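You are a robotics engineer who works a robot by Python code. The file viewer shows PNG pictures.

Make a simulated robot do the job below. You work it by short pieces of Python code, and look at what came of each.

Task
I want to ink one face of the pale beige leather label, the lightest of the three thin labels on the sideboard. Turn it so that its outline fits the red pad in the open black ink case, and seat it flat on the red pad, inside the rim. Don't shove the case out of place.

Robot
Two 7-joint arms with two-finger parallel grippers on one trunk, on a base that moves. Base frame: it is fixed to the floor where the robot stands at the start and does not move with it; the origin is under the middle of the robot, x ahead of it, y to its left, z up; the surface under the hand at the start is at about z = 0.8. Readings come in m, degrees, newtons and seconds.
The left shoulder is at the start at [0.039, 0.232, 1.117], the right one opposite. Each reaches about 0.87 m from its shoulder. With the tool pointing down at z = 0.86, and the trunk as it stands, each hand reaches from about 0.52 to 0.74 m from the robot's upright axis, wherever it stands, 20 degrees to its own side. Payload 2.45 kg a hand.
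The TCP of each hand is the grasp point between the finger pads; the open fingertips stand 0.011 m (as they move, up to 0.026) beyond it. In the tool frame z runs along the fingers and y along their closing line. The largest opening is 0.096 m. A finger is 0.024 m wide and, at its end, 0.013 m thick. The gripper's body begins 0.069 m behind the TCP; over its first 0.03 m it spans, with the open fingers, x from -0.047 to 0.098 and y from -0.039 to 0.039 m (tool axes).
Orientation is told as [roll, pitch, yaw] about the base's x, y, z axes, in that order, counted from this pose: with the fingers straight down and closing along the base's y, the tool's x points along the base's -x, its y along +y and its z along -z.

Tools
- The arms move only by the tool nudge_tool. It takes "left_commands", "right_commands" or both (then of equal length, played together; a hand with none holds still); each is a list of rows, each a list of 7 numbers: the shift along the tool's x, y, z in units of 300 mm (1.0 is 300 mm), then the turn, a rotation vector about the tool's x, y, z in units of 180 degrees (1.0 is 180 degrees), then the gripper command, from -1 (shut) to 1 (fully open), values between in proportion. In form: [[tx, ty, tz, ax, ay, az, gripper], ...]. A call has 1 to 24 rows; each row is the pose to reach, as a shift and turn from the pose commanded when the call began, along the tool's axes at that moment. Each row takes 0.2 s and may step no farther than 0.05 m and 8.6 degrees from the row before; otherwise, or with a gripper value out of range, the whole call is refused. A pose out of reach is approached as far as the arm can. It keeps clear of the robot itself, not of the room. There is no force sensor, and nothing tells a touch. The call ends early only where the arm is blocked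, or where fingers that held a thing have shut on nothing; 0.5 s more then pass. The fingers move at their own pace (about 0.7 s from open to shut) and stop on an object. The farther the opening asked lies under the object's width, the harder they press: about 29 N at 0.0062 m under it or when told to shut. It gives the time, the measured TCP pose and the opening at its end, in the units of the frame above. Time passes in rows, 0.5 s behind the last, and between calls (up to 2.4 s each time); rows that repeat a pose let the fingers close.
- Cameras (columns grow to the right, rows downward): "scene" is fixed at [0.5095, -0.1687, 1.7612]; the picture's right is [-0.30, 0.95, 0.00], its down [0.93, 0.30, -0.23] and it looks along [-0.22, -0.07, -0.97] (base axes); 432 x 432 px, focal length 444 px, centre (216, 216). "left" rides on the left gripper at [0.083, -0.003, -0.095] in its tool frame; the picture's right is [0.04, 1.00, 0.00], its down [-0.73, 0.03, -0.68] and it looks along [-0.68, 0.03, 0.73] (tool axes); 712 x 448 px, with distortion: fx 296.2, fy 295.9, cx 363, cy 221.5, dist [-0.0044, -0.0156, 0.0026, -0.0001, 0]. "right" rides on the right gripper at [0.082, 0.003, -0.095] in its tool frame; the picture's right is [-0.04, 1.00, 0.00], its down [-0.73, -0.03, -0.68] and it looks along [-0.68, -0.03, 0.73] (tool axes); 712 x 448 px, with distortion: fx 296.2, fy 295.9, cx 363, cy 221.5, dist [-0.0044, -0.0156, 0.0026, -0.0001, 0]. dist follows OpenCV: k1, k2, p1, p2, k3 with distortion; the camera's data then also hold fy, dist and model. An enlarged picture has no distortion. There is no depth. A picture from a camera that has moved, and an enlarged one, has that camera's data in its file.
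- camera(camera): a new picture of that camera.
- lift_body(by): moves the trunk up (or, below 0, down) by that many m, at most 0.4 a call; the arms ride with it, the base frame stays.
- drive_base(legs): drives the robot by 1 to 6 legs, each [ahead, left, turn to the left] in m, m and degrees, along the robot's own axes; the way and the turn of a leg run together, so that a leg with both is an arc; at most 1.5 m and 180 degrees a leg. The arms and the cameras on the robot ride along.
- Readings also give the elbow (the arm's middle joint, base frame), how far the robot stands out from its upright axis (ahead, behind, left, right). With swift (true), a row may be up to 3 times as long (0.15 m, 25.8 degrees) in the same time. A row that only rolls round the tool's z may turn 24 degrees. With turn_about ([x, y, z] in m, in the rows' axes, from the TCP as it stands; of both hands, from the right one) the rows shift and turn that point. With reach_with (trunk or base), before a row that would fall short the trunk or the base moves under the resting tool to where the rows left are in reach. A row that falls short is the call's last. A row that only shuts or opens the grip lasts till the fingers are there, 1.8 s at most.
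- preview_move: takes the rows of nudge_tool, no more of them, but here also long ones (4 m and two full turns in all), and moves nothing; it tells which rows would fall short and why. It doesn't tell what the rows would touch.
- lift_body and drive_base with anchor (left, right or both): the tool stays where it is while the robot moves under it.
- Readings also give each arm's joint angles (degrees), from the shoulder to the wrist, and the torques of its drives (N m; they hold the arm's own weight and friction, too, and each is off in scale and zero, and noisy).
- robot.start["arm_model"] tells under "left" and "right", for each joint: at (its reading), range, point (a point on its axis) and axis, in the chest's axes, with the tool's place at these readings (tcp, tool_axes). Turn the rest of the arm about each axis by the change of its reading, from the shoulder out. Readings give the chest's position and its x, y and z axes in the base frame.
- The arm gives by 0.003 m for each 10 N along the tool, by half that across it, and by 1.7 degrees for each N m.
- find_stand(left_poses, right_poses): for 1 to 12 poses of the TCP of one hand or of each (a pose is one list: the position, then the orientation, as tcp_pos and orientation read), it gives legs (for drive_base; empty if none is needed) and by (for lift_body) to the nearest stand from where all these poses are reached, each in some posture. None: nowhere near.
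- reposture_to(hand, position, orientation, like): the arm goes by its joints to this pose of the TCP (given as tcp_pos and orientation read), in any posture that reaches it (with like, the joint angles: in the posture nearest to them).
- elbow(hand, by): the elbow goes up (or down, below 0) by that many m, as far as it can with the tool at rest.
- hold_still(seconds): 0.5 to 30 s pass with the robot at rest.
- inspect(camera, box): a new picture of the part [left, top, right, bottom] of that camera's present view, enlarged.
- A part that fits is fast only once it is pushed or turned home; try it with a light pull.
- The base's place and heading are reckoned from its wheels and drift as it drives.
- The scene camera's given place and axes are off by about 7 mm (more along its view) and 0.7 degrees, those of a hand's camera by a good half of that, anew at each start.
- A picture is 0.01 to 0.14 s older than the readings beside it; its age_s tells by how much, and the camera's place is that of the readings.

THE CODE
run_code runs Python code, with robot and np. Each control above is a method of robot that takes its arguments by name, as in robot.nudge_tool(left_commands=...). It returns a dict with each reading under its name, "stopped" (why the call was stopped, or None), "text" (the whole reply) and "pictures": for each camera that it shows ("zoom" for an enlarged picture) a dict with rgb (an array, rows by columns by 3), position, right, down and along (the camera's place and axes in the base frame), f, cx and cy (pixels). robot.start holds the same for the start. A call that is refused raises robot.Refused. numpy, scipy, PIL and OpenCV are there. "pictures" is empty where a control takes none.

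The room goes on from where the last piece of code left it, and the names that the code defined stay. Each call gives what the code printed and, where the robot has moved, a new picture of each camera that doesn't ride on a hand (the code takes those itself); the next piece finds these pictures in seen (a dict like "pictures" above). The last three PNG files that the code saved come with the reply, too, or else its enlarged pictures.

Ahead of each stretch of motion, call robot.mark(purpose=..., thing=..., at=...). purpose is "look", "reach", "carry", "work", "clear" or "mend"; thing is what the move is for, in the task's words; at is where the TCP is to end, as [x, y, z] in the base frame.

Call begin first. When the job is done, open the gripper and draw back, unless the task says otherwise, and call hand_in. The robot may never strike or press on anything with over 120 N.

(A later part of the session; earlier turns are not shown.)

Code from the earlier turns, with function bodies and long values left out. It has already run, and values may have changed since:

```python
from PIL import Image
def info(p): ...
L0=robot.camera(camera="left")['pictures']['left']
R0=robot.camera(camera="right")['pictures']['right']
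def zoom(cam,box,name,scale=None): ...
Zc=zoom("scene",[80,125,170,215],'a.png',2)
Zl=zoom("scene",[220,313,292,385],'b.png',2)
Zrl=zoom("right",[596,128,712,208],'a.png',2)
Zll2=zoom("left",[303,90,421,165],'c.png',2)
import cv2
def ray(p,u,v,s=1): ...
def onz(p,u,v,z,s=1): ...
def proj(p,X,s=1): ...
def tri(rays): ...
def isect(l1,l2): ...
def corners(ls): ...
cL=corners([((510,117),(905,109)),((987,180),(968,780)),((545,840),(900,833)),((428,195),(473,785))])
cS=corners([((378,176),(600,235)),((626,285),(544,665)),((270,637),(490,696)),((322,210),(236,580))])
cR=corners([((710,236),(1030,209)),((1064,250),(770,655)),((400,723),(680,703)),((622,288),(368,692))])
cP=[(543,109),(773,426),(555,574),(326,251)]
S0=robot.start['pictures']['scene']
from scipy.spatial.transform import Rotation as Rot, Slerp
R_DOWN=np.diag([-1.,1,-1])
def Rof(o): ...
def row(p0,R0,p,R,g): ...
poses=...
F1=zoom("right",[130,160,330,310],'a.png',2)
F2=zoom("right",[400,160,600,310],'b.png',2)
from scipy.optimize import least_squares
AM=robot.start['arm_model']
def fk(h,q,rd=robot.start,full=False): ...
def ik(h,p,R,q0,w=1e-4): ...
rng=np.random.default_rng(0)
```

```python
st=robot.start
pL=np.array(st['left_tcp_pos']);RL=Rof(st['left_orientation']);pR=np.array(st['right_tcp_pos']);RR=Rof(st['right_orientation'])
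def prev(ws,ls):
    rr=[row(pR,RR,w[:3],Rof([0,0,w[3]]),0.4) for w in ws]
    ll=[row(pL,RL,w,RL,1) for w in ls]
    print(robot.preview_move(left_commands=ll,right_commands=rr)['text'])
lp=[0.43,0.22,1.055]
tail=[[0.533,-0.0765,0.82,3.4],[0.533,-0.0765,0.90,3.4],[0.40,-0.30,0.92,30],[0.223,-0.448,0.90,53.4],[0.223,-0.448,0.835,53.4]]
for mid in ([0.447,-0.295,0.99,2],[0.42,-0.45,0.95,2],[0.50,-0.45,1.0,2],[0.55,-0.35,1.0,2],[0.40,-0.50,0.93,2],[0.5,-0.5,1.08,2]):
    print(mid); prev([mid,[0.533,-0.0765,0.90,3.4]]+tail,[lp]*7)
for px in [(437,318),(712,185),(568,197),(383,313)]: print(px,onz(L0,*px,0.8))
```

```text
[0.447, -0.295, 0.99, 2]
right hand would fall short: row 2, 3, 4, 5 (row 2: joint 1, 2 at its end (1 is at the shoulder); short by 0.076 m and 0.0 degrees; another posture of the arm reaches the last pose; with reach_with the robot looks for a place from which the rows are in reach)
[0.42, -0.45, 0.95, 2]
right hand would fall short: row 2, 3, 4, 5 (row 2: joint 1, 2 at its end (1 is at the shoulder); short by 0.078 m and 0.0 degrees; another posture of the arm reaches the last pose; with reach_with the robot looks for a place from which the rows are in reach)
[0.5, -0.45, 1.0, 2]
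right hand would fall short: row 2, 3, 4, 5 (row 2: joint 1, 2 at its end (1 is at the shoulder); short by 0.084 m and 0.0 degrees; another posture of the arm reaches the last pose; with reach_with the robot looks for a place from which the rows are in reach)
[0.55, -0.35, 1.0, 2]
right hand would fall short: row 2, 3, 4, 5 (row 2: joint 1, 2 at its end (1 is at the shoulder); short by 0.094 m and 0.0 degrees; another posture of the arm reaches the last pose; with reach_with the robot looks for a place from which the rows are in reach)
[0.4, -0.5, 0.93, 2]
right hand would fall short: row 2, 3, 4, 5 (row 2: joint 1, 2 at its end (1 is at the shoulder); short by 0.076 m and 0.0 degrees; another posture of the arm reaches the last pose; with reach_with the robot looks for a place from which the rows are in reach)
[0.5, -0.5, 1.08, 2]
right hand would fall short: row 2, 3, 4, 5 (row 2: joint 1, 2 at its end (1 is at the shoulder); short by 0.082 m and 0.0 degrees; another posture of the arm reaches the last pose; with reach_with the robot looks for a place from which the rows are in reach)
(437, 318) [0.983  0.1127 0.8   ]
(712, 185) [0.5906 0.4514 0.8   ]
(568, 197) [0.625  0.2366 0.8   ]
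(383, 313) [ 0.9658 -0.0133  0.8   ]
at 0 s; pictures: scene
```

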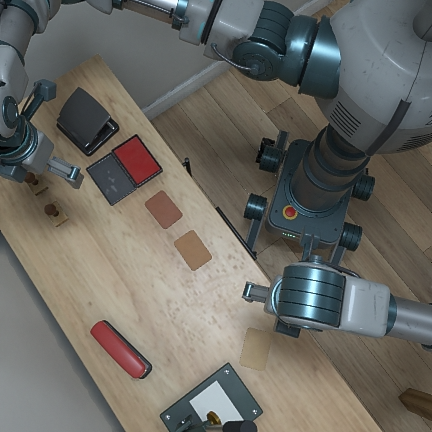

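```python
print('knob',tri([ray(L0,322,262),ray(R0,613,278)]))
print('post',tri([ray(L0,316,288),ray(R0,622,302)]))
q0=np.array(st['right_joint angles'])
for tgt in ([0.533,-0.0765,0.92],[0.52,-0.10,0.94]):
    for like in ([84,24,-89,86,80,-86,59],[75,24,-70,86,66,-95,52]):
        q1,e=ik('right',np.array(tgt),Rof([0,0,3.4]),np.array(like,float)); print(q1,e)
        for s in np.linspace(0,1,9):
            P,Rt,pts,_=fk('right',q0+(q1-q0)*s,full=True); print(round(s,2),P,Rt[:,2],pts[3],pts[5])
```

```text
knob (array([ 0.6759, -0.1249,  0.8956]), [np.float64(0.0003495767341888724), np.float64(0.00034957673418893853)])
post (array([ 0.684 , -0.1293,  0.9328]), [np.float64(0.0015726594516660179), np.float64(0.0015726594516657219)])
[ 92.1287  24.2807 -84.2769  87.8086  87.1324 -94.3956  59.8951] 5.318646143606377e-06
0.0 [ 0.3568 -0.5083  1.0878] [ 0.003  -0.0016 -0.9999] [ 0.0582 -0.5658  1.1989] [ 0.3563 -0.508   1.2945]
0.12 [ 0.3673 -0.5103  1.0302] [ 0.008   0.146  -0.9892] [ 0.0637 -0.5745  1.1402] [ 0.3658 -0.5405  1.2346]
0.25 [ 0.392  -0.4837  0.9757] [-0.0035  0.2717 -0.9623] [ 0.0885 -0.5711  1.0867] [ 0.3928 -0.5398  1.1745]
0.38 [ 0.4259 -0.4321  0.9331] [-0.0349  0.3597 -0.9323] [ 0.1294 -0.556   1.0448] [ 0.4332 -0.5064  1.1257]
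0.5 [ 0.4616 -0.3621  0.907 ] [-0.0796  0.3974 -0.9141] [ 0.1811 -0.5298  1.0198] [ 0.4781 -0.4443  1.0959]
0.62 [ 0.4918 -0.2827  0.897 ] [-0.1208  0.3773 -0.9181] [ 0.2371 -0.4938  1.0142] [ 0.5169 -0.3607  1.0867]
0.75 [ 0.5127 -0.2033  0.899 ] [-0.1353  0.2985 -0.9447] [ 0.2902 -0.4498  1.0282] [ 0.5408 -0.265   1.0942]
0.88 [ 0.5249 -0.1325  0.9077] [-0.0999  0.168  -0.9806] [ 0.3341 -0.3995  1.0595] [ 0.5456 -0.1672  1.1103]
1.0 [ 0.533  -0.0765  0.92  ] [ 0.     -0.     -0.9999] [ 0.3639 -0.3451  1.1038] [ 0.5331 -0.0765  1.1266]
[  80.306    21.4877  -67.0663   87.8099   75.0099 -106.3489   57.9903] 7.4291911687350875e-06
0.0 [ 0.3568 -0.5083  1.0878] [ 0.003  -0.0016 -0.9999] [ 0.0582 -0.5658  1.1989] [ 0.3563 -0.508   1.2945]
0.12 [ 0.3653 -0.5152  1.0316] [ 0.0002  0.1204 -0.9926] [ 0.0645 -0.5745  1.1387] [ 0.3654 -0.5401  1.2368]
0.25 [ 0.3867 -0.4955  0.9766] [-0.0173  0.2253 -0.9741] [ 0.088  -0.5708  1.0826] [ 0.3903 -0.5421  1.1778]
0.38 [ 0.4177 -0.4516  0.931 ] [-0.0497  0.2995 -0.9527] [ 0.1261 -0.5549  1.0363] [ 0.4281 -0.5135  1.1279]
0.5 [ 0.4528 -0.3884  0.9006] [-0.0905  0.3318 -0.9389] [ 0.1746 -0.5274  1.0044] [ 0.4716 -0.457   1.0946]
0.62 [ 0.4856 -0.3125  0.8869] [-0.1252  0.315  -0.9407] [ 0.2281 -0.4895  0.9895] [ 0.5116 -0.3776  1.0813]
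0.75 [ 0.5111 -0.231   0.8882] [-0.1344  0.2484 -0.9592] [ 0.2807 -0.4429  0.9925] [ 0.5389 -0.2824  1.0864]
0.88 [ 0.5267 -0.1506  0.9007] [-0.0974  0.1387 -0.9855] [ 0.3264 -0.3894  1.0121] [ 0.5469 -0.1793  1.1043]
1.0 [ 0.533  -0.0765  0.92  ] [ 0.     -0.     -0.9999] [ 0.3607 -0.3312  1.045 ] [ 0.5331 -0.0765  1.1266]
[ 93.6236  28.6697 -83.1946  92.7634  89.0134 -96.1585  60.5763] 4.3932370806477765e-06
0.0 [ 0.3568 -0.5083  1.0878] [ 0.003  -0.0016 -0.9999] [ 0.0582 -0.5658  1.1989] [ 0.3563 -0.508   1.2945]
0.12 [ 0.3654 -0.5086  1.0343] [ 0.0072  0.1365 -0.9905] [ 0.0626 -0.5743  1.1435] [ 0.3639 -0.5369  1.239 ]
0.25 [ 0.3876 -0.4825  0.9844] [-0.0029  0.2553 -0.9668] [ 0.0856 -0.5721  1.0929] [ 0.3883 -0.5353  1.1842]
0.38 [ 0.419  -0.4336  0.946 ] [-0.0306  0.3393 -0.9401] [ 0.1243 -0.5591  1.0533] [ 0.4254 -0.5037  1.1403]
0.5 [ 0.4524 -0.3679  0.9231] [-0.0701  0.3764 -0.9237] [ 0.1738 -0.5362  1.0296] [ 0.467  -0.4457  1.114 ]
0.62 [ 0.4811 -0.2936  0.9153] [-0.1068  0.359  -0.9271] [ 0.2278 -0.5043  1.0245] [ 0.5033 -0.3678  1.1069]
0.75 [ 0.5011 -0.2192  0.9185] [-0.1198  0.2858 -0.9507] [ 0.2798 -0.4648  1.0383] [ 0.526  -0.2782  1.115 ]
0.88 [ 0.5128 -0.1526  0.9279] [-0.0886  0.1621 -0.9827] [ 0.3237 -0.4194  1.0692] [ 0.5312 -0.1861  1.1309]
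1.0 [ 0.52 -0.1   0.94] [ 0.     -0.     -0.9999] [ 0.3545 -0.3697  1.1131] [ 0.5201 -0.1     1.1466]
[  81.1639   25.5589  -65.5969   92.765    77.7108 -108.4609   59.1147] 7.2722073246545484e-06
0.0 [ 0.3568 -0.5083  1.0878] [ 0.003  -0.0016 -0.9999] [ 0.0582 -0.5658  1.1989] [ 0.3563 -0.508   1.2945]
0.12 [ 0.3632 -0.5131  1.0355] [-0.002   0.1128 -0.9935] [ 0.0636 -0.5744  1.1417] [ 0.3637 -0.5364  1.2408]
0.25 [ 0.3822 -0.4933  0.985 ] [-0.0193  0.2117 -0.9771] [ 0.0856 -0.5717  1.0884] [ 0.3862 -0.5371  1.1869]
0.38 [ 0.4106 -0.4516  0.9439] [-0.0491  0.2821 -0.9581] [ 0.1217 -0.5579  1.0443] [ 0.4209 -0.5099  1.1418]
0.5 [ 0.4433 -0.3924  0.9169] [-0.0857  0.3132 -0.9457] [ 0.1683 -0.5335  1.0137] [ 0.4611 -0.4571  1.1124]
0.62 [ 0.4742 -0.3215  0.9056] [-0.1162  0.2983 -0.9473] [ 0.2203 -0.4996  0.9992] [ 0.4983 -0.3832  1.1014]
0.75 [ 0.4985 -0.2454  0.9083] [-0.1233  0.2364 -0.9637] [ 0.272  -0.4573  1.0018] [ 0.5241 -0.2942  1.1074]
0.88 [ 0.5137 -0.1699  0.9211] [-0.089  0.133 -0.987] [ 0.3182 -0.4084  1.0204] [ 0.5322 -0.1974  1.1251]
1.0 [ 0.52 -0.1   0.94] [ 0.     -0.     -0.9999] [ 0.3541 -0.3546  1.0524] [ 0.5201 -0.1     1.1466]
at 0 s; pictures: none, as the robot has not moved
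```

```python
_=zoom("scene",[170,342,260,432],'a.png',2)
_=zoom("right",[540,220,712,400],'b.png',2)
_=zoom("left",[230,200,400,370],'c.png',2)
```

```text
4.80 times; it has an f, cx and cy of its own {'position': array([ 0.5095, -0.1687,  1.7612]), 'right': array([-0.3046,  0.9525,  0.    ]), 'down': array([ 0.9262,  0.2962, -0.2334]), 'along': array([-0.2223, -0.0711, -0.9724]), 'f': 2130.0, 'cx': 220.8, 'cy': -604.8, 'age_s': 0.039, 'rgb': (432, 432, 3)}
2.33 times; it has an f, cx and cy of its own {'position': array([ 0.2778, -0.5088,  1.1786]), 'right': array([ 0.0393,  0.9992, -0.0002]), 'down': array([ 0.7338, -0.0288,  0.6788]), 'along': array([ 0.6782, -0.0268, -0.7344]), 'f': 689.1, 'cx': -270.1, 'cy': 6.3, 'age_s': 0.037, 'rgb': (449, 712, 3)}
2.64 times; it has an f, cx and cy of its own {'position': array([ 0.3649, -0.0826,  1.15  ]), 'right': array([-0.0396,  0.9992,  0.0013]), 'down': array([0.7342, 0.0283, 0.6784]), 'along': array([ 0.6778,  0.0278, -0.7347]), 'f': 780.6, 'cx': 482.8, 'cy': 57.1, 'age_s': 0.044, 'rgb': (449, 712, 3)}
at 0 s; pictures: a.png, b.png, c.png
```

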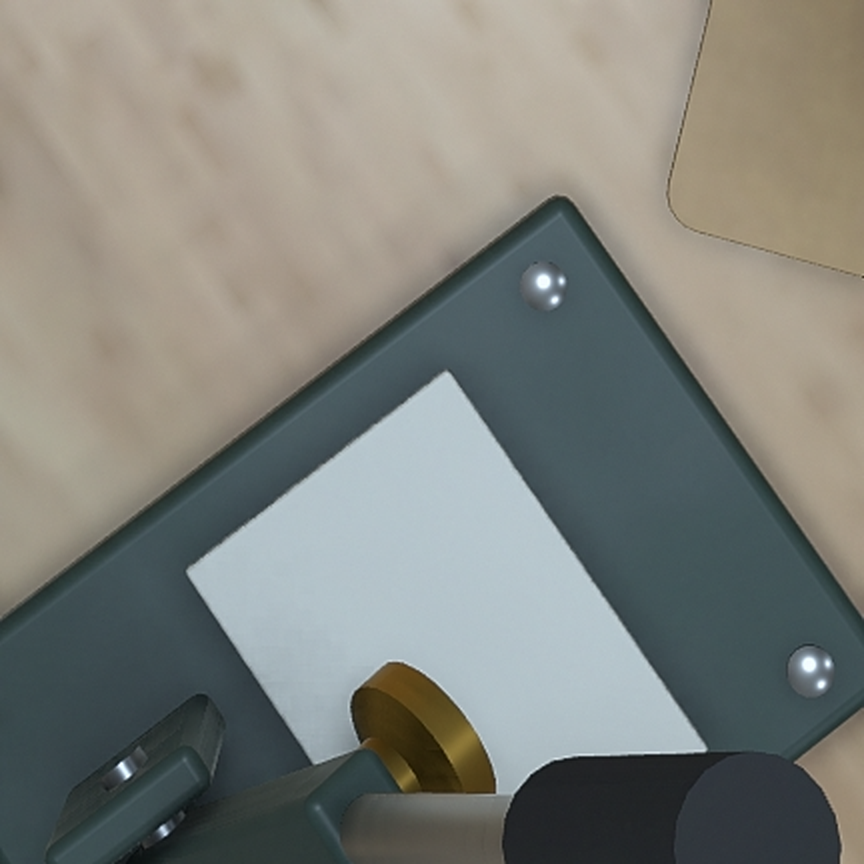

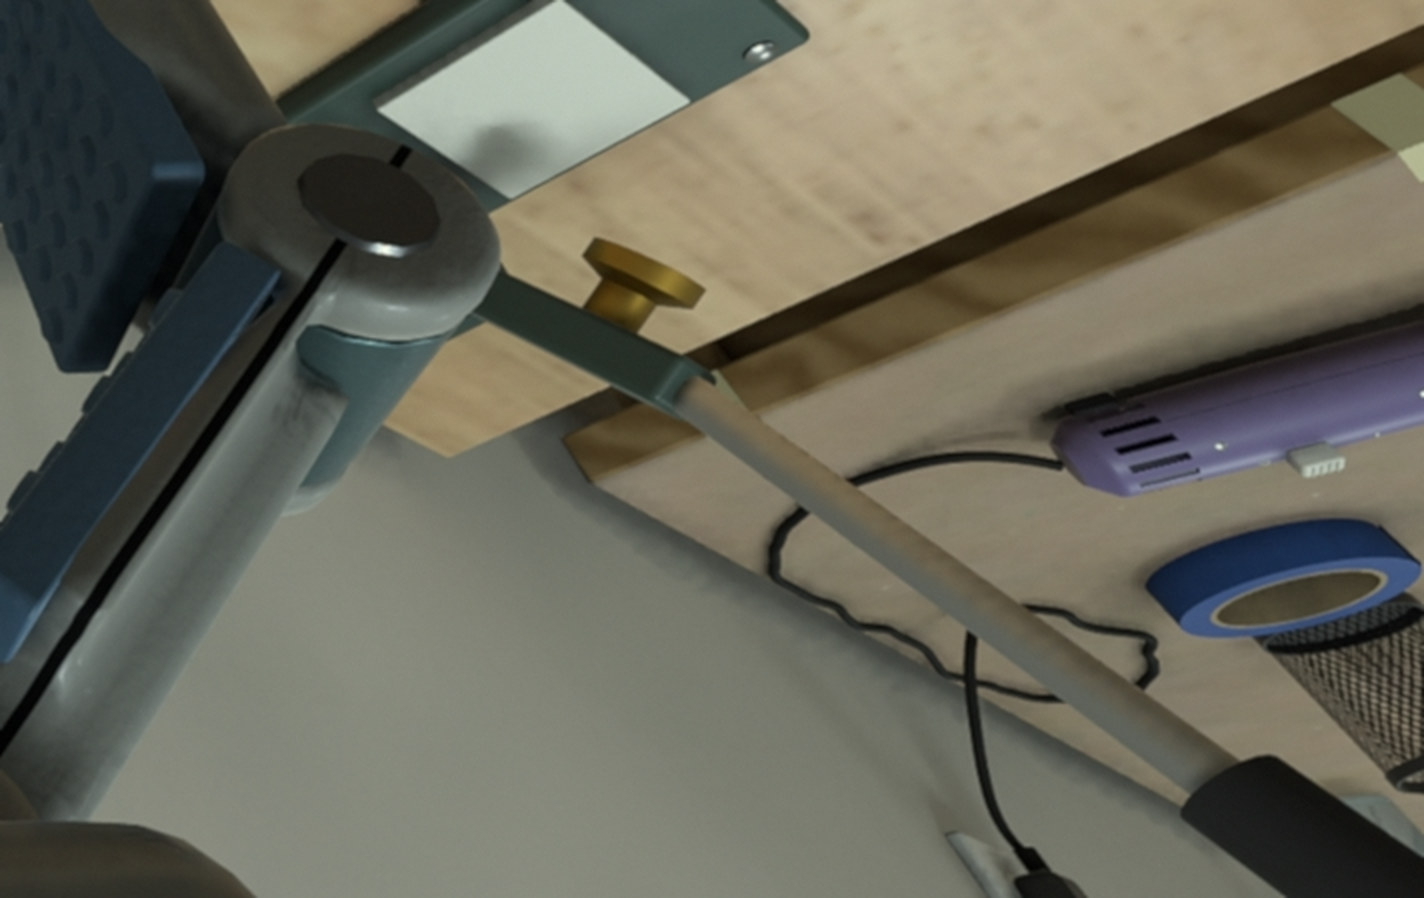

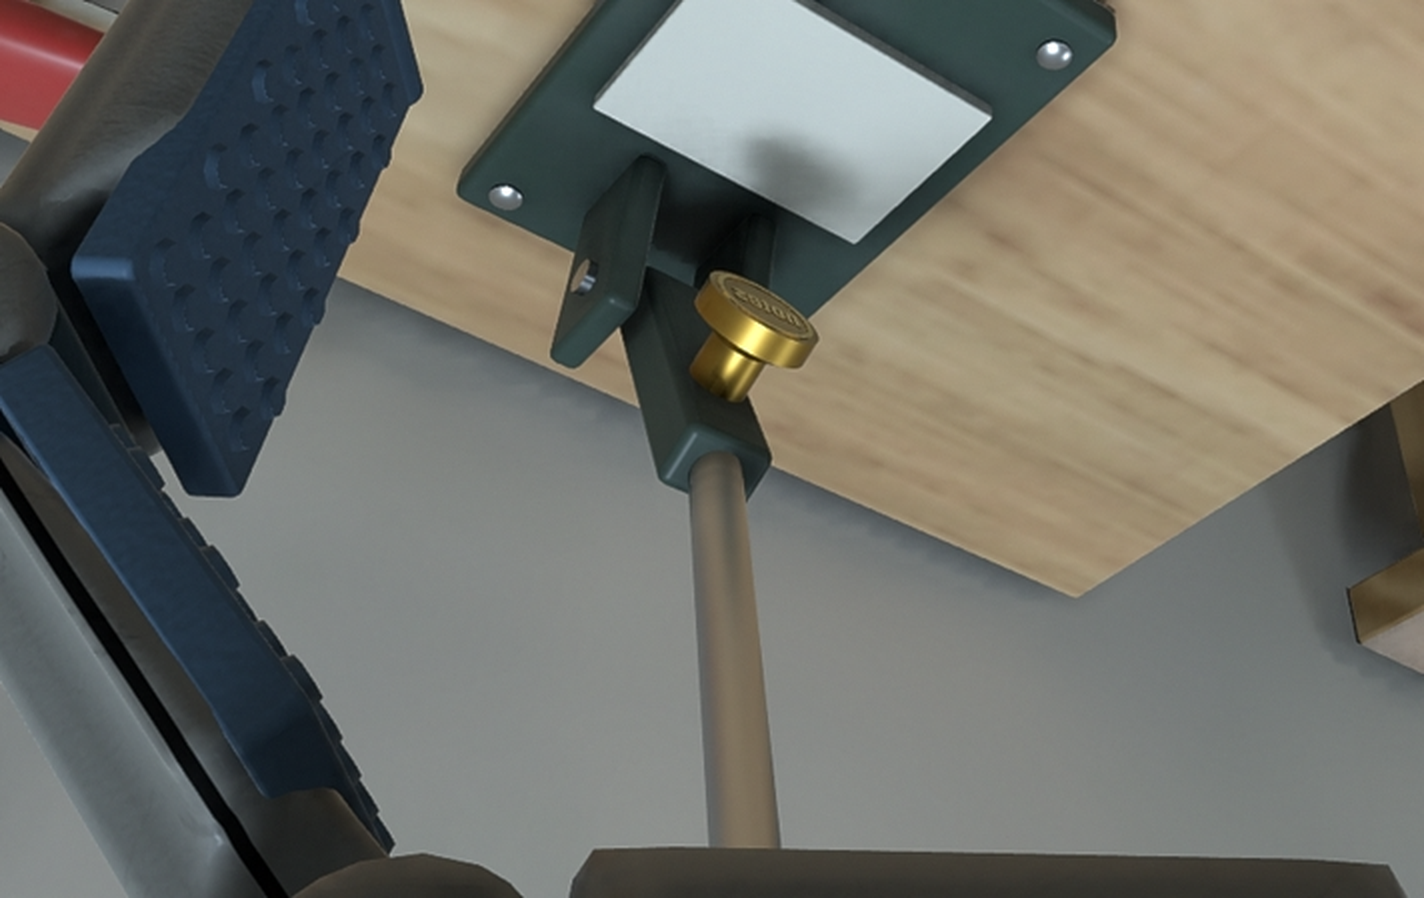

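```python
Zs=robot.inspect(camera="scene",box=[170,342,260,432])['pictures']['zoom']
Zr=robot.inspect(camera="right",box=[540,220,712,400])['pictures']['zoom']
A,e1=tri([ray(Zs,365,838,2),ray(Zr,692,395,2)]);B,e2=tri([ray(Zs,575,838,2),ray(Zr,1230,792,2)])
print(A,e1,B,e2)
d=(B-A)/np.linalg.norm(B-A)
T,e=tri([(A,d),ray(Zs,757,838,2)]);print('top',T,e)
Zw=zoom("scene",[235,240,355,360],'a.png',2)
for z in (1.20,1.265,1.30): print(z,proj(Zw,[0.446,-0.078,z],2))
```

```text
[ 0.6836 -0.128   0.9365] [np.float64(0.00063490855923719), np.float64(0.0006349085592370174)] [ 0.6479 -0.1049  1.0645] [np.float64(0.0017414351481168126), np.float64(0.001741435148116765)]
top [ 0.6224 -0.089   1.1535] [np.float64(0.0006513934746674928), np.float64(0.0006513934746674932)]
3.60 times; it has an f, cx and cy of its own {'position': array([ 0.5095, -0.1687,  1.7612]), 'right': array([-0.3046,  0.9525,  0.    ]), 'down': array([ 0.9262,  0.2962, -0.2334]), 'along': array([-0.2223, -0.0711, -0.9724]), 'f': 1597.5, 'cx': -68.4, 'cy': -86.4, 'age_s': 0.039, 'rgb': (432, 432, 3)}
1.2 [473.668  398.9955]
1.265 [552.3857 373.8401]
1.3 [603.8082 357.4074]
at 0 s; pictures: a.png
```

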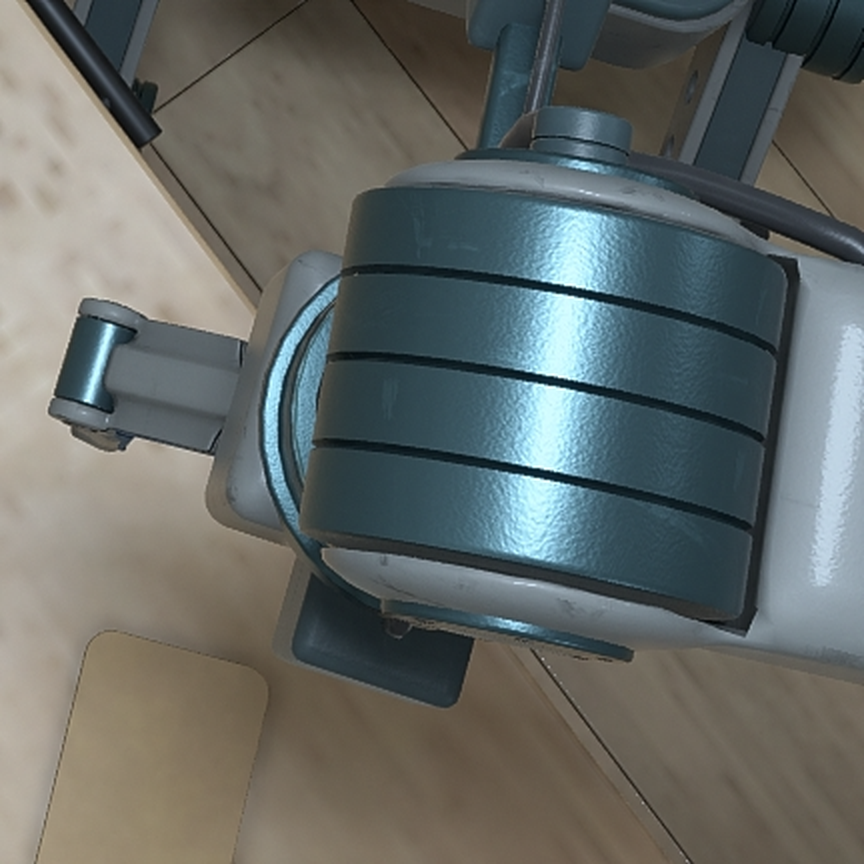

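```python
cmd={'left':[pL.copy(),RL.copy()],'right':[pR.copy(),RR.copy()]}
def G(w): return float(np.clip(w/0.096*2-1,-1,1))
def show(r,h='right'):
    print('t',r['time_s'],'stopped',r['stopped'],'tcp',r[h+'_tcp_pos'],r[h+'_orientation'],'w',r[h+'_gripper_width'],'\n q',r[h+'_joint angles'],'tau',r[h+'_joint torques'],'chest',r['chest position'],'base',r['robot x, y, heading'])
def play(h,ps,**kw):
    p0,R0=cmd[h]
    rows=[row(p0,R0,p,R,g) for p,R,g in ps]
    r=robot.nudge_tool(**{h+'_commands':rows},**kw)
    cmd[h]=[np.array(ps[-1][0],float),ps[-1][1]]
    show(r,h); return r
def ease(n): 
    s=np.arange(1,n+1)/n; return s*s*(3-2*s)
def line(h,p,R,g,n):
    p0,R0=cmd[h]; rv=Rot.from_matrix(R0.T@R).as_rotvec()
    return [(p0+(np.array(p)-p0)*s,R0@Rot.from_rotvec(rv*s).as_matrix(),g) for s in ease(n)]
lp=[0.44,0.17,1.055]
robot.mark(purpose="clear",thing="pale beige leather label (left hand makes room for the right)",at=lp)
r=play('left',line('left',lp,RL,1,9))
pre=[0.505,-0.082,0.925]
robot.mark(purpose="reach",thing="pale beige leather label",at=pre)
r=robot.reposture_to(hand='right',position=pre,orientation=[0,0,3.4],like=[92,26,-86,92,86,-93,60])
print(r['text'])
cmd['right']=[np.array(pre),Rof([0,0,3.4])]
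R1=robot.camera(camera="right")['pictures']['right'];Image.fromarray(R1['rgb']).save('a.png');print(info(R1))
rd1=r
```

```text
t 2.9 stopped None tcp [0.4376, 0.1706, 1.057] [0.1, 0.1, 0.0] w 0.0959 
 q [108.1, 43.9, -80.6, 110.5, -74.4, 103.7, -110.7] tau [17.64, -0.4, 8.6, -0.69, 0.11, 0.08, -0.11] chest [0.022, -0.0021, 1.1177] base [0.0012, 0.0039, -0.2]
time_s: 6.6
left_tcp_pos: [0.4377, 0.1723, 1.0576]
left_orientation: [0.0, 0.1, 0.0]
left_gripper_width: 0.0959
left_joint angles: [108.2, 43.8, -80.5, 110.7, -74.3, 103.7, -110.4]
left_joint torques: [17.5, 0.04, 8.57, -1.21, 0.08, 0.07, -0.12]
left_elbow: [0.2959, 0.4465, 1.1838]
right_tcp_pos: [0.5054, -0.0822, 0.925]
right_orientation: [0.1, 0.0, 3.4]
right_gripper_width: 0.0958
right_joint angles: [94.1, 27.9, -85.9, 96.6, 89.3, -93.5, 65.1]
right_joint torques: [17.73, -1.49, 8.45, 0.24, -0.01, 0.13, 0.18]
right_elbow: [0.3538, -0.3665, 1.1173]
trunk travel left (down, up): [-0.286, 0.281]
robot x, y, heading: [0.0012, 0.0039, -0.2]
stands out: [0.553, 0.291, 0.518, 0.431]
chest position: [0.0241, 0.0002, 1.1185]
chest axes: [[0.9957, 0.0, -0.0925], [0.0, 1.0, -0.0006], [0.0925, 0.0006, 0.9957]]
{'position': array([ 0.4223, -0.0833,  1.0202]), 'right': array([-0.02  ,  0.9998,  0.001 ]), 'down': array([0.7326, 0.014 , 0.6805]), 'along': array([ 0.6803,  0.0144, -0.7328]), 'f': 296.2, 'cx': 363.0, 'cy': 221.5, 'fy': 295.9, 'dist': array([-0.0044, -0.0156,  0.0026, -0.0001,  0.    ]), 'model': 'radial', 'age_s': 0.044, 'rgb': (448, 712, 3)}
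at 7 s; pictures: scene, a.png
```

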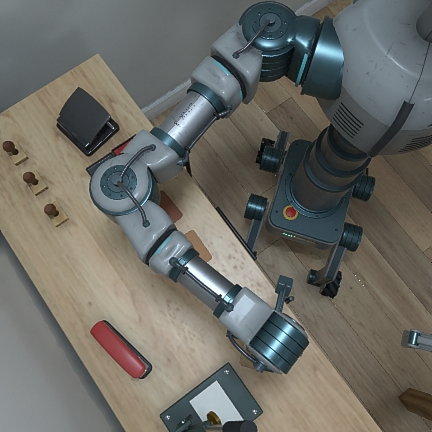

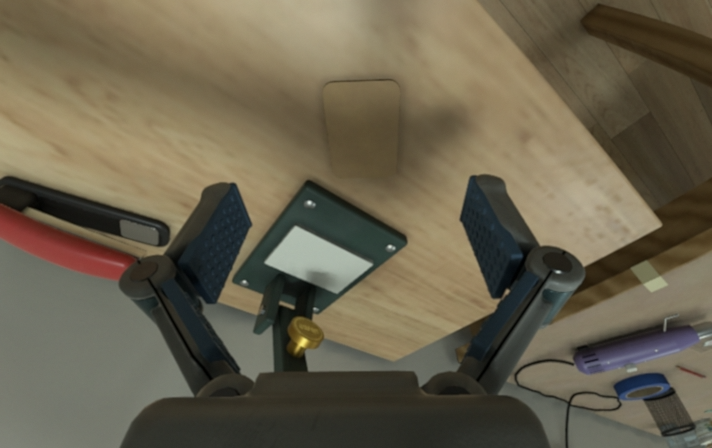

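```python
Z1=zoom("right",[272,70,452,185],'a.png',2)
```

```text
3.86 times; it has an f, cx and cy of its own {'position': array([ 0.4223, -0.0833,  1.0202]), 'right': array([-0.02  ,  0.9998,  0.001 ]), 'down': array([0.7326, 0.014 , 0.6805]), 'along': array([ 0.6803,  0.0144, -0.7328]), 'f': 1143.9, 'cx': 359.7, 'cy': 590.3, 'age_s': 0.044, 'rgb': (449, 712, 3)}
at 7 s; pictures: a.png
```

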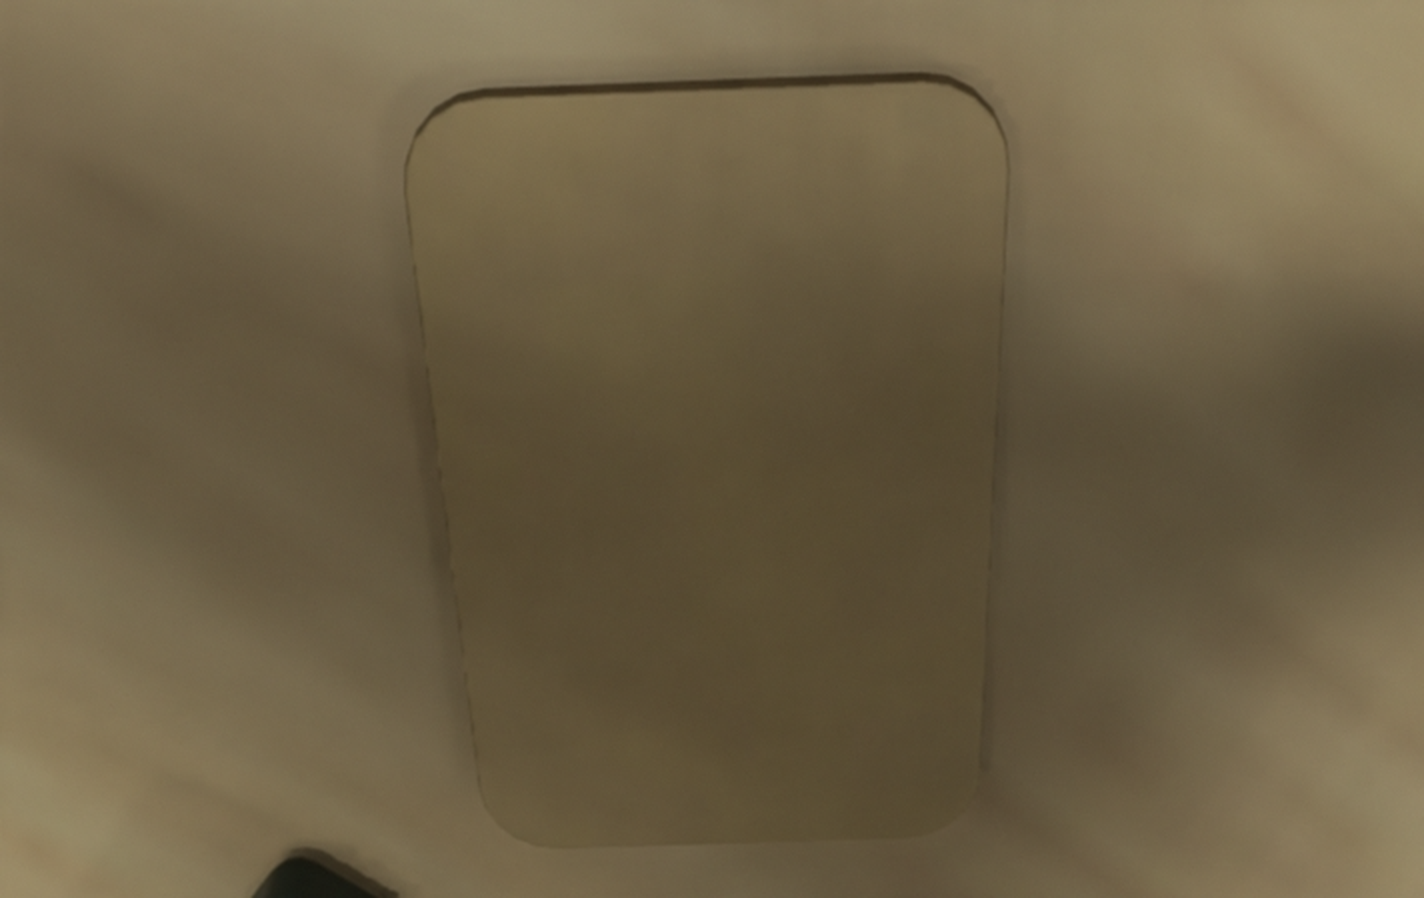

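```python
c1=corners([((490,97),(920,81.5)),((1008,170),(979,770)),((560,849),(895,838)),((405,195),(481,785))])
for a,b,c in zip(cL,c1,cR):
    print(tri([ray(Z1,*b,2),ray(Zrl,*c,2)]))
for z in (0.80,0.803,0.806):
    X=np.array([onz(Z1,*c,z,2) for c in c1]);e=X[1]-X[0]+X[2]-X[3]
    print(z,X.mean(0),[round(np.linalg.norm(X[i]-X[(i+1)%4]),4) for i in range(4)],np.degrees(np.arctan2(e[1],e[0])))
# thickness
def thick(P,top,bot,z=0.804):
    X=onz(P,*top,z,2); return [(t,proj(P,X-[0,0,t],2)) for t in (0.002,0.003,0.004)],bot
print(thick(Z1,(700,89.5),(700,80)));print(thick(Zll2,(700,113),(700,103)))
g=Z1['rgb'].astype(float).mean(2);print(g[34:50,345:355].mean(1))
# fingertip corners in the tool frame
def intool(P,u,v,p,R,y,s=2):
    o,d=ray(P,u,v,s);o=R.T@(o-p);d=R.T@d;return o+d*(y-o[1])/d[1]
for nm,P,uv,y in (('A tip near',F1,(753,141),-.048),('A tip far',F1,(854,392),-.048),('A root near',F1,(465,620),-.049),('A root far',F1,(636,858),-.049),
                  ('B tip near',F2,(526,100),.048),('B tip far',F2,(464,360),.048),('B root near',F2,(775,572),.049),('B root far',F2,(657,828),.049)):
    print(nm,intool(P,*uv,pR,RR,y))
```

```text
(array([ 0.4879, -0.0563,  0.8083]), [np.float64(0.0006730405445965869), np.float64(0.0006730405445965496)])
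(array([ 0.567 , -0.0518,  0.8087]), [np.float64(0.0008684784745150737), np.float64(0.0008684784745149557)])
(array([ 0.5705, -0.1059,  0.8081]), [np.float64(0.0008151026284962118), np.float64(0.0008151026284962942)])
(array([ 0.4911, -0.1107,  0.808 ]), [np.float64(0.0008478409881545369), np.float64(0.0008478409881546283)])
0.8 [ 0.5324 -0.0809  0.8   ] [np.float64(0.0823), np.float64(0.0562), np.float64(0.0826), np.float64(0.0564)] 3.2837508862190545
0.803 [ 0.5309 -0.081   0.803 ] [np.float64(0.0812), np.float64(0.0555), np.float64(0.0815), np.float64(0.0557)] 3.2837508862190594
0.806 [ 0.5294 -0.081   0.806 ] [np.float64(0.0801), np.float64(0.0547), np.float64(0.0803), np.float64(0.0549)] 3.2837508862190576
([(0.002, array([700.2214,  82.0376])), (0.003, array([700.2783,  78.4   ])), (0.004, array([700.3349,  74.7881]))], (700, 80))
([(0.002, array([699.8875, 105.18  ])), (0.003, array([699.925 , 101.3636])), (0.004, array([699.9623,  97.5636]))], (700, 103))
[103.2333 101.0667  99.7667  98.7333  98.6333  91.8667  63.1667  45.6667  47.1     48.4667  60.1333  83.9333  99.8333 103.6333 102.7333 102.7333]
A tip near [ 0.0169 -0.048  -0.0007]
A tip far [-0.006  -0.048  -0.0007]
A root near [ 0.0175 -0.049  -0.0416]
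A root far [-0.0044 -0.049  -0.0413]
B tip near [0.0084 0.048  0.0112]
B tip far [-0.017   0.048   0.0108]
B root near [ 0.0092  0.049  -0.0347]
B root far [-0.0154  0.049  -0.0347]
at 7 s; pictures: none, as the robot has not moved
```

```python
Rg=Rof([0,0,3.35])
robot.mark(purpose="reach",thing="pale beige leather label",at=[0.531,-0.0778,0.822])
rd2=play('right',line('right',[0.531,-0.0778,0.840],Rg,G(0.066),6))
R2=robot.camera(camera="right")['pictures']['right'];Image.fromarray(R2['rgb']).save('b.png')
Z2=zoom("right",[222,100,502,276],'a.png',2)
```

```text
t 8.2 stopped None tcp [0.5313, -0.0777, 0.8406] [0.1, 0.1, 3.4] w 0.0662 
 q [87.5, 24.8, -90.3, 88.4, 83.0, -86.2, 60.5] tau [18.48, -1.5, 8.37, 1.65, -0.08, 0.24, 0.3] chest [0.0229, 0.0008, 1.1174] base [0.0012, 0.0039, -0.2]
2.53 times; it has an f, cx and cy of its own {'position': array([ 0.4488, -0.0792,  0.9352]), 'right': array([-0.0223,  0.9998,  0.0007]), 'down': array([0.7338, 0.0159, 0.6793]), 'along': array([ 0.6791,  0.0156, -0.7339]), 'f': 748.6, 'cx': 358.4, 'cy': 310.7, 'age_s': 0.035, 'rgb': (449, 712, 3)}
at 8 s; pictures: scene, b.png, a.png
```

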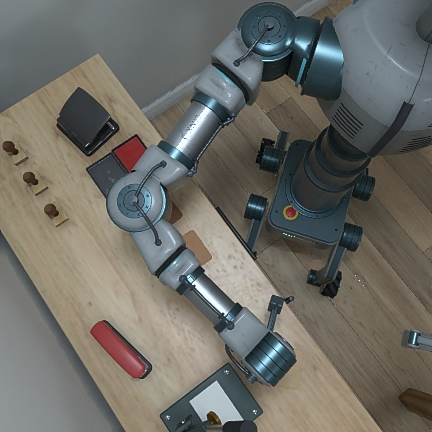

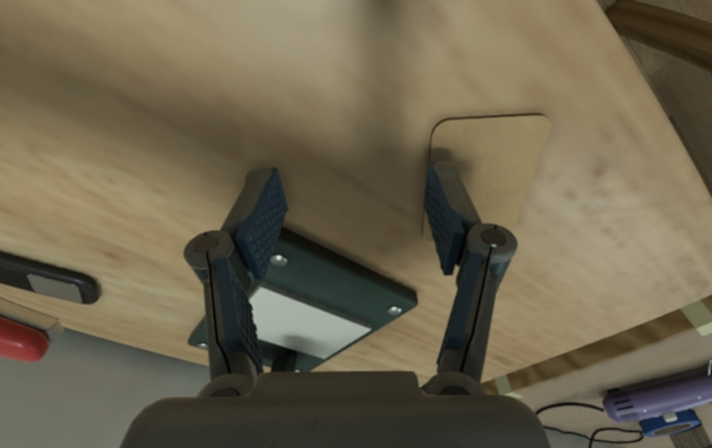

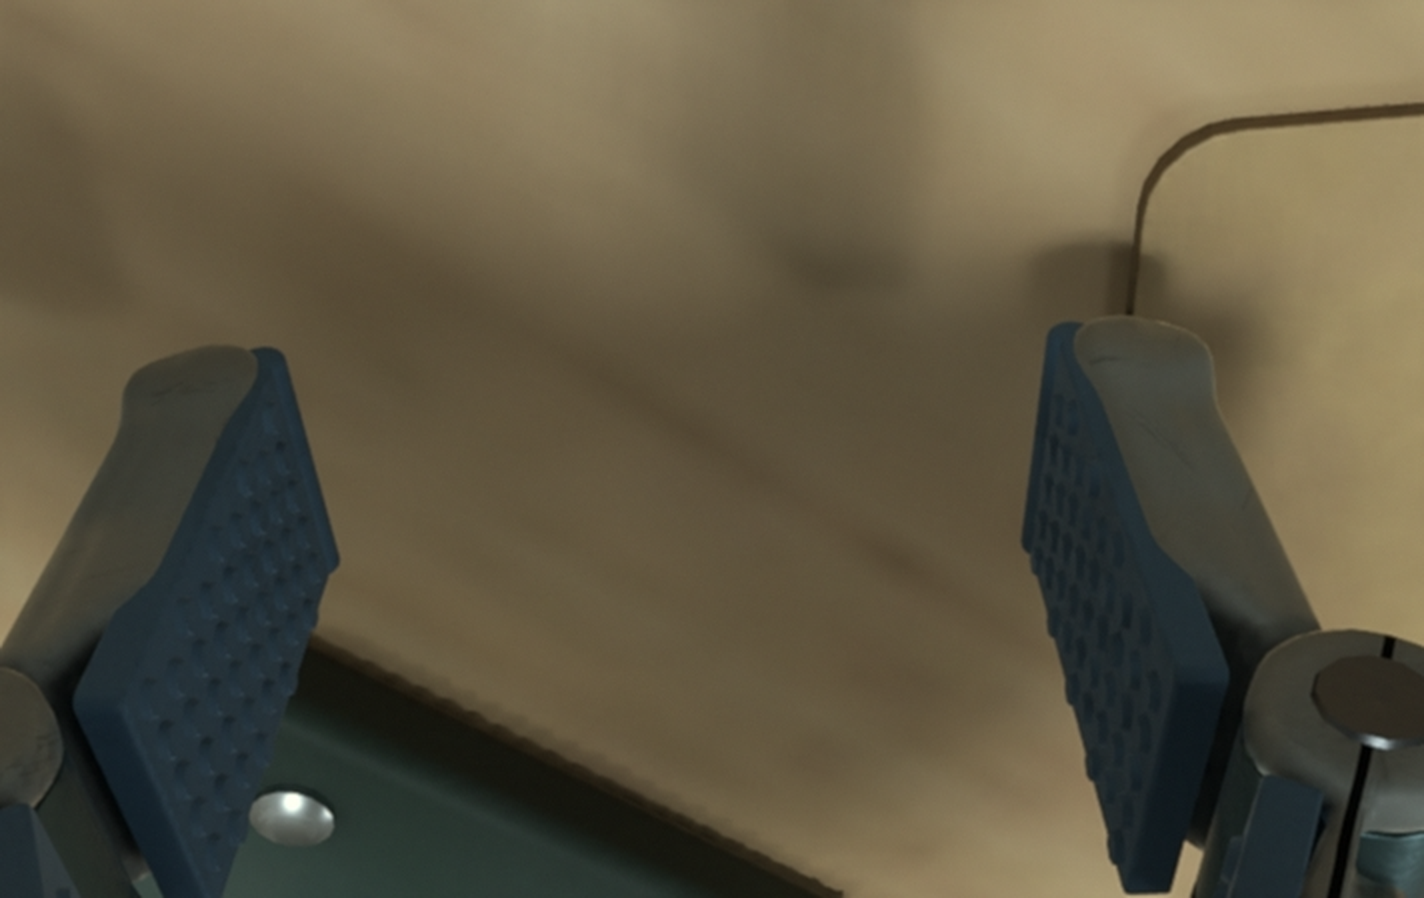

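```python
Z2b=zoom("right",[385,100,595,250],'a.png',2)
Z2s=zoom("scene",[215,290,335,410],'b.png',2)
L2=robot.camera(camera="left")['pictures']['left'];Image.fromarray(L2['rgb']).save('c.png')
print('rivet',tri([ray(R1,310,204),ray(R2,279,260)]),tri([ray(R1,391,248),ray(R2,395,310)]))
print('rivet',tri([ray(R1,310,204),ray(L0,327,177)]),tri([ray(R1,391,248),ray(L0,380,210)]))
```

```text
2.94 times; it has an f, cx and cy of its own {'position': array([ 0.4488, -0.0792,  0.9352]), 'right': array([-0.0223,  0.9998,  0.0007]), 'down': array([0.7338, 0.0159, 0.6793]), 'along': array([ 0.6791,  0.0156, -0.7339]), 'f': 870.5, 'cx': -22.9, 'cy': 365.1, 'age_s': 0.035, 'rgb': (449, 712, 3)}
3.60 times; it has an f, cx and cy of its own {'position': array([ 0.5095, -0.1687,  1.7612]), 'right': array([-0.3046,  0.9525,  0.    ]), 'down': array([ 0.9262,  0.2962, -0.2334]), 'along': array([-0.2223, -0.0711, -0.9724]), 'f': 1597.5, 'cx': 3.6, 'cy': -266.4, 'age_s': 0.037, 'rgb': (432, 432, 3)}
rivet (array([ 0.5876, -0.1262,  0.8204]), [np.float64(0.00023690508508785967), np.float64(0.00023690508508799748)]) (array([ 0.6461, -0.0505,  0.8181]), [np.float64(0.0003787031027574612), np.float64(0.00037870310275749444)])
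rivet (array([ 0.5815, -0.122 ,  0.8303]), [np.float64(0.002569088971964292), np.float64(0.002569088971964263)]) (array([ 0.6542, -0.047 ,  0.8103]), [np.float64(0.001969203362063184), np.float64(0.0019692033620631886)])
at 8 s; pictures: a.png, b.png, c.png
```

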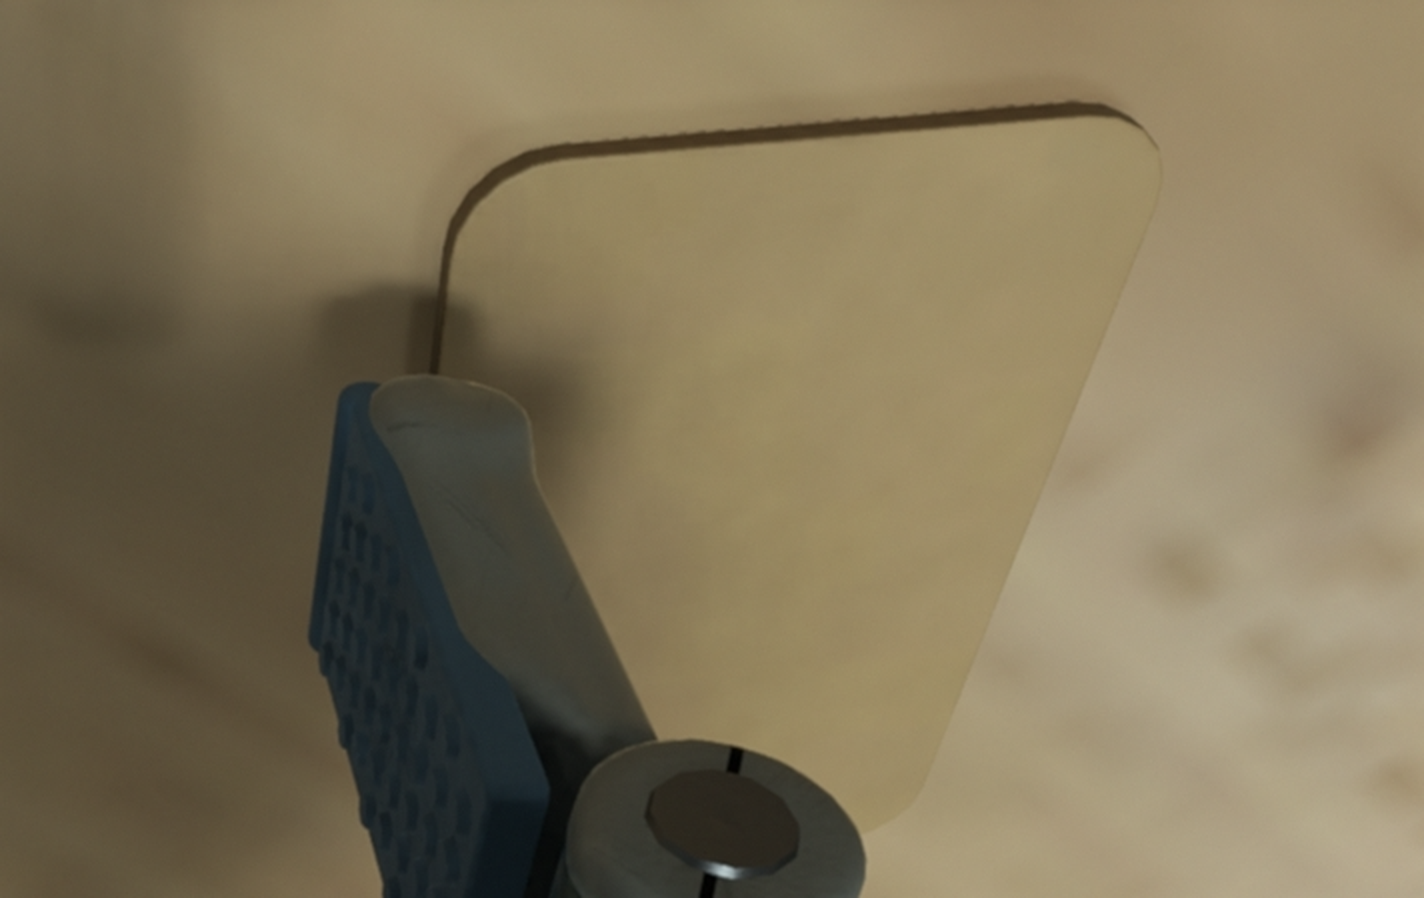

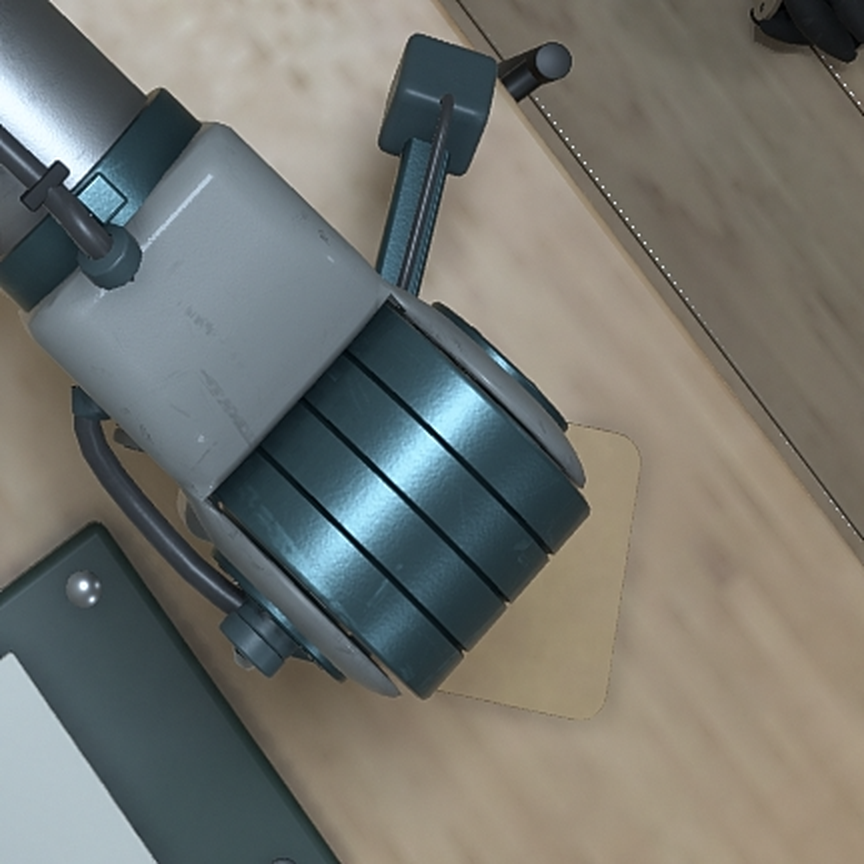

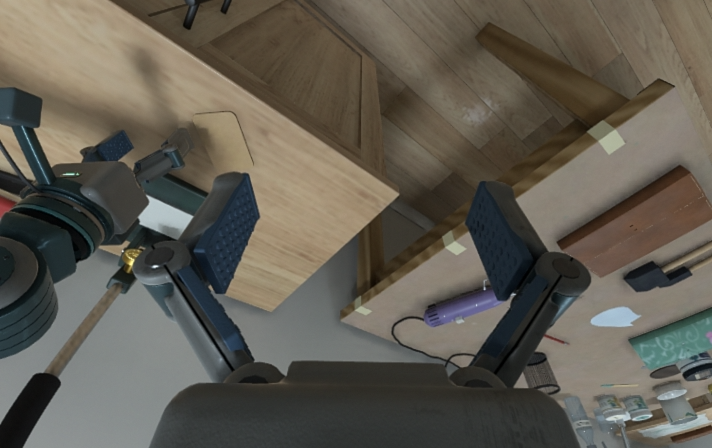

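```python
Z2l=zoom("left",[70,85,270,205],'a.png',2)
```

```text
3.39 times; it has an f, cx and cy of its own {'position': array([0.3563, 0.1691, 1.1521]), 'right': array([-0.0396,  0.9992,  0.0002]), 'down': array([0.7351, 0.029 , 0.6774]), 'along': array([ 0.6768,  0.027 , -0.7357]), 'f': 1004.7, 'cx': 1027.6, 'cy': 494.0, 'age_s': 0.041, 'rgb': (449, 712, 3)}
at 8 s; pictures: a.png
```

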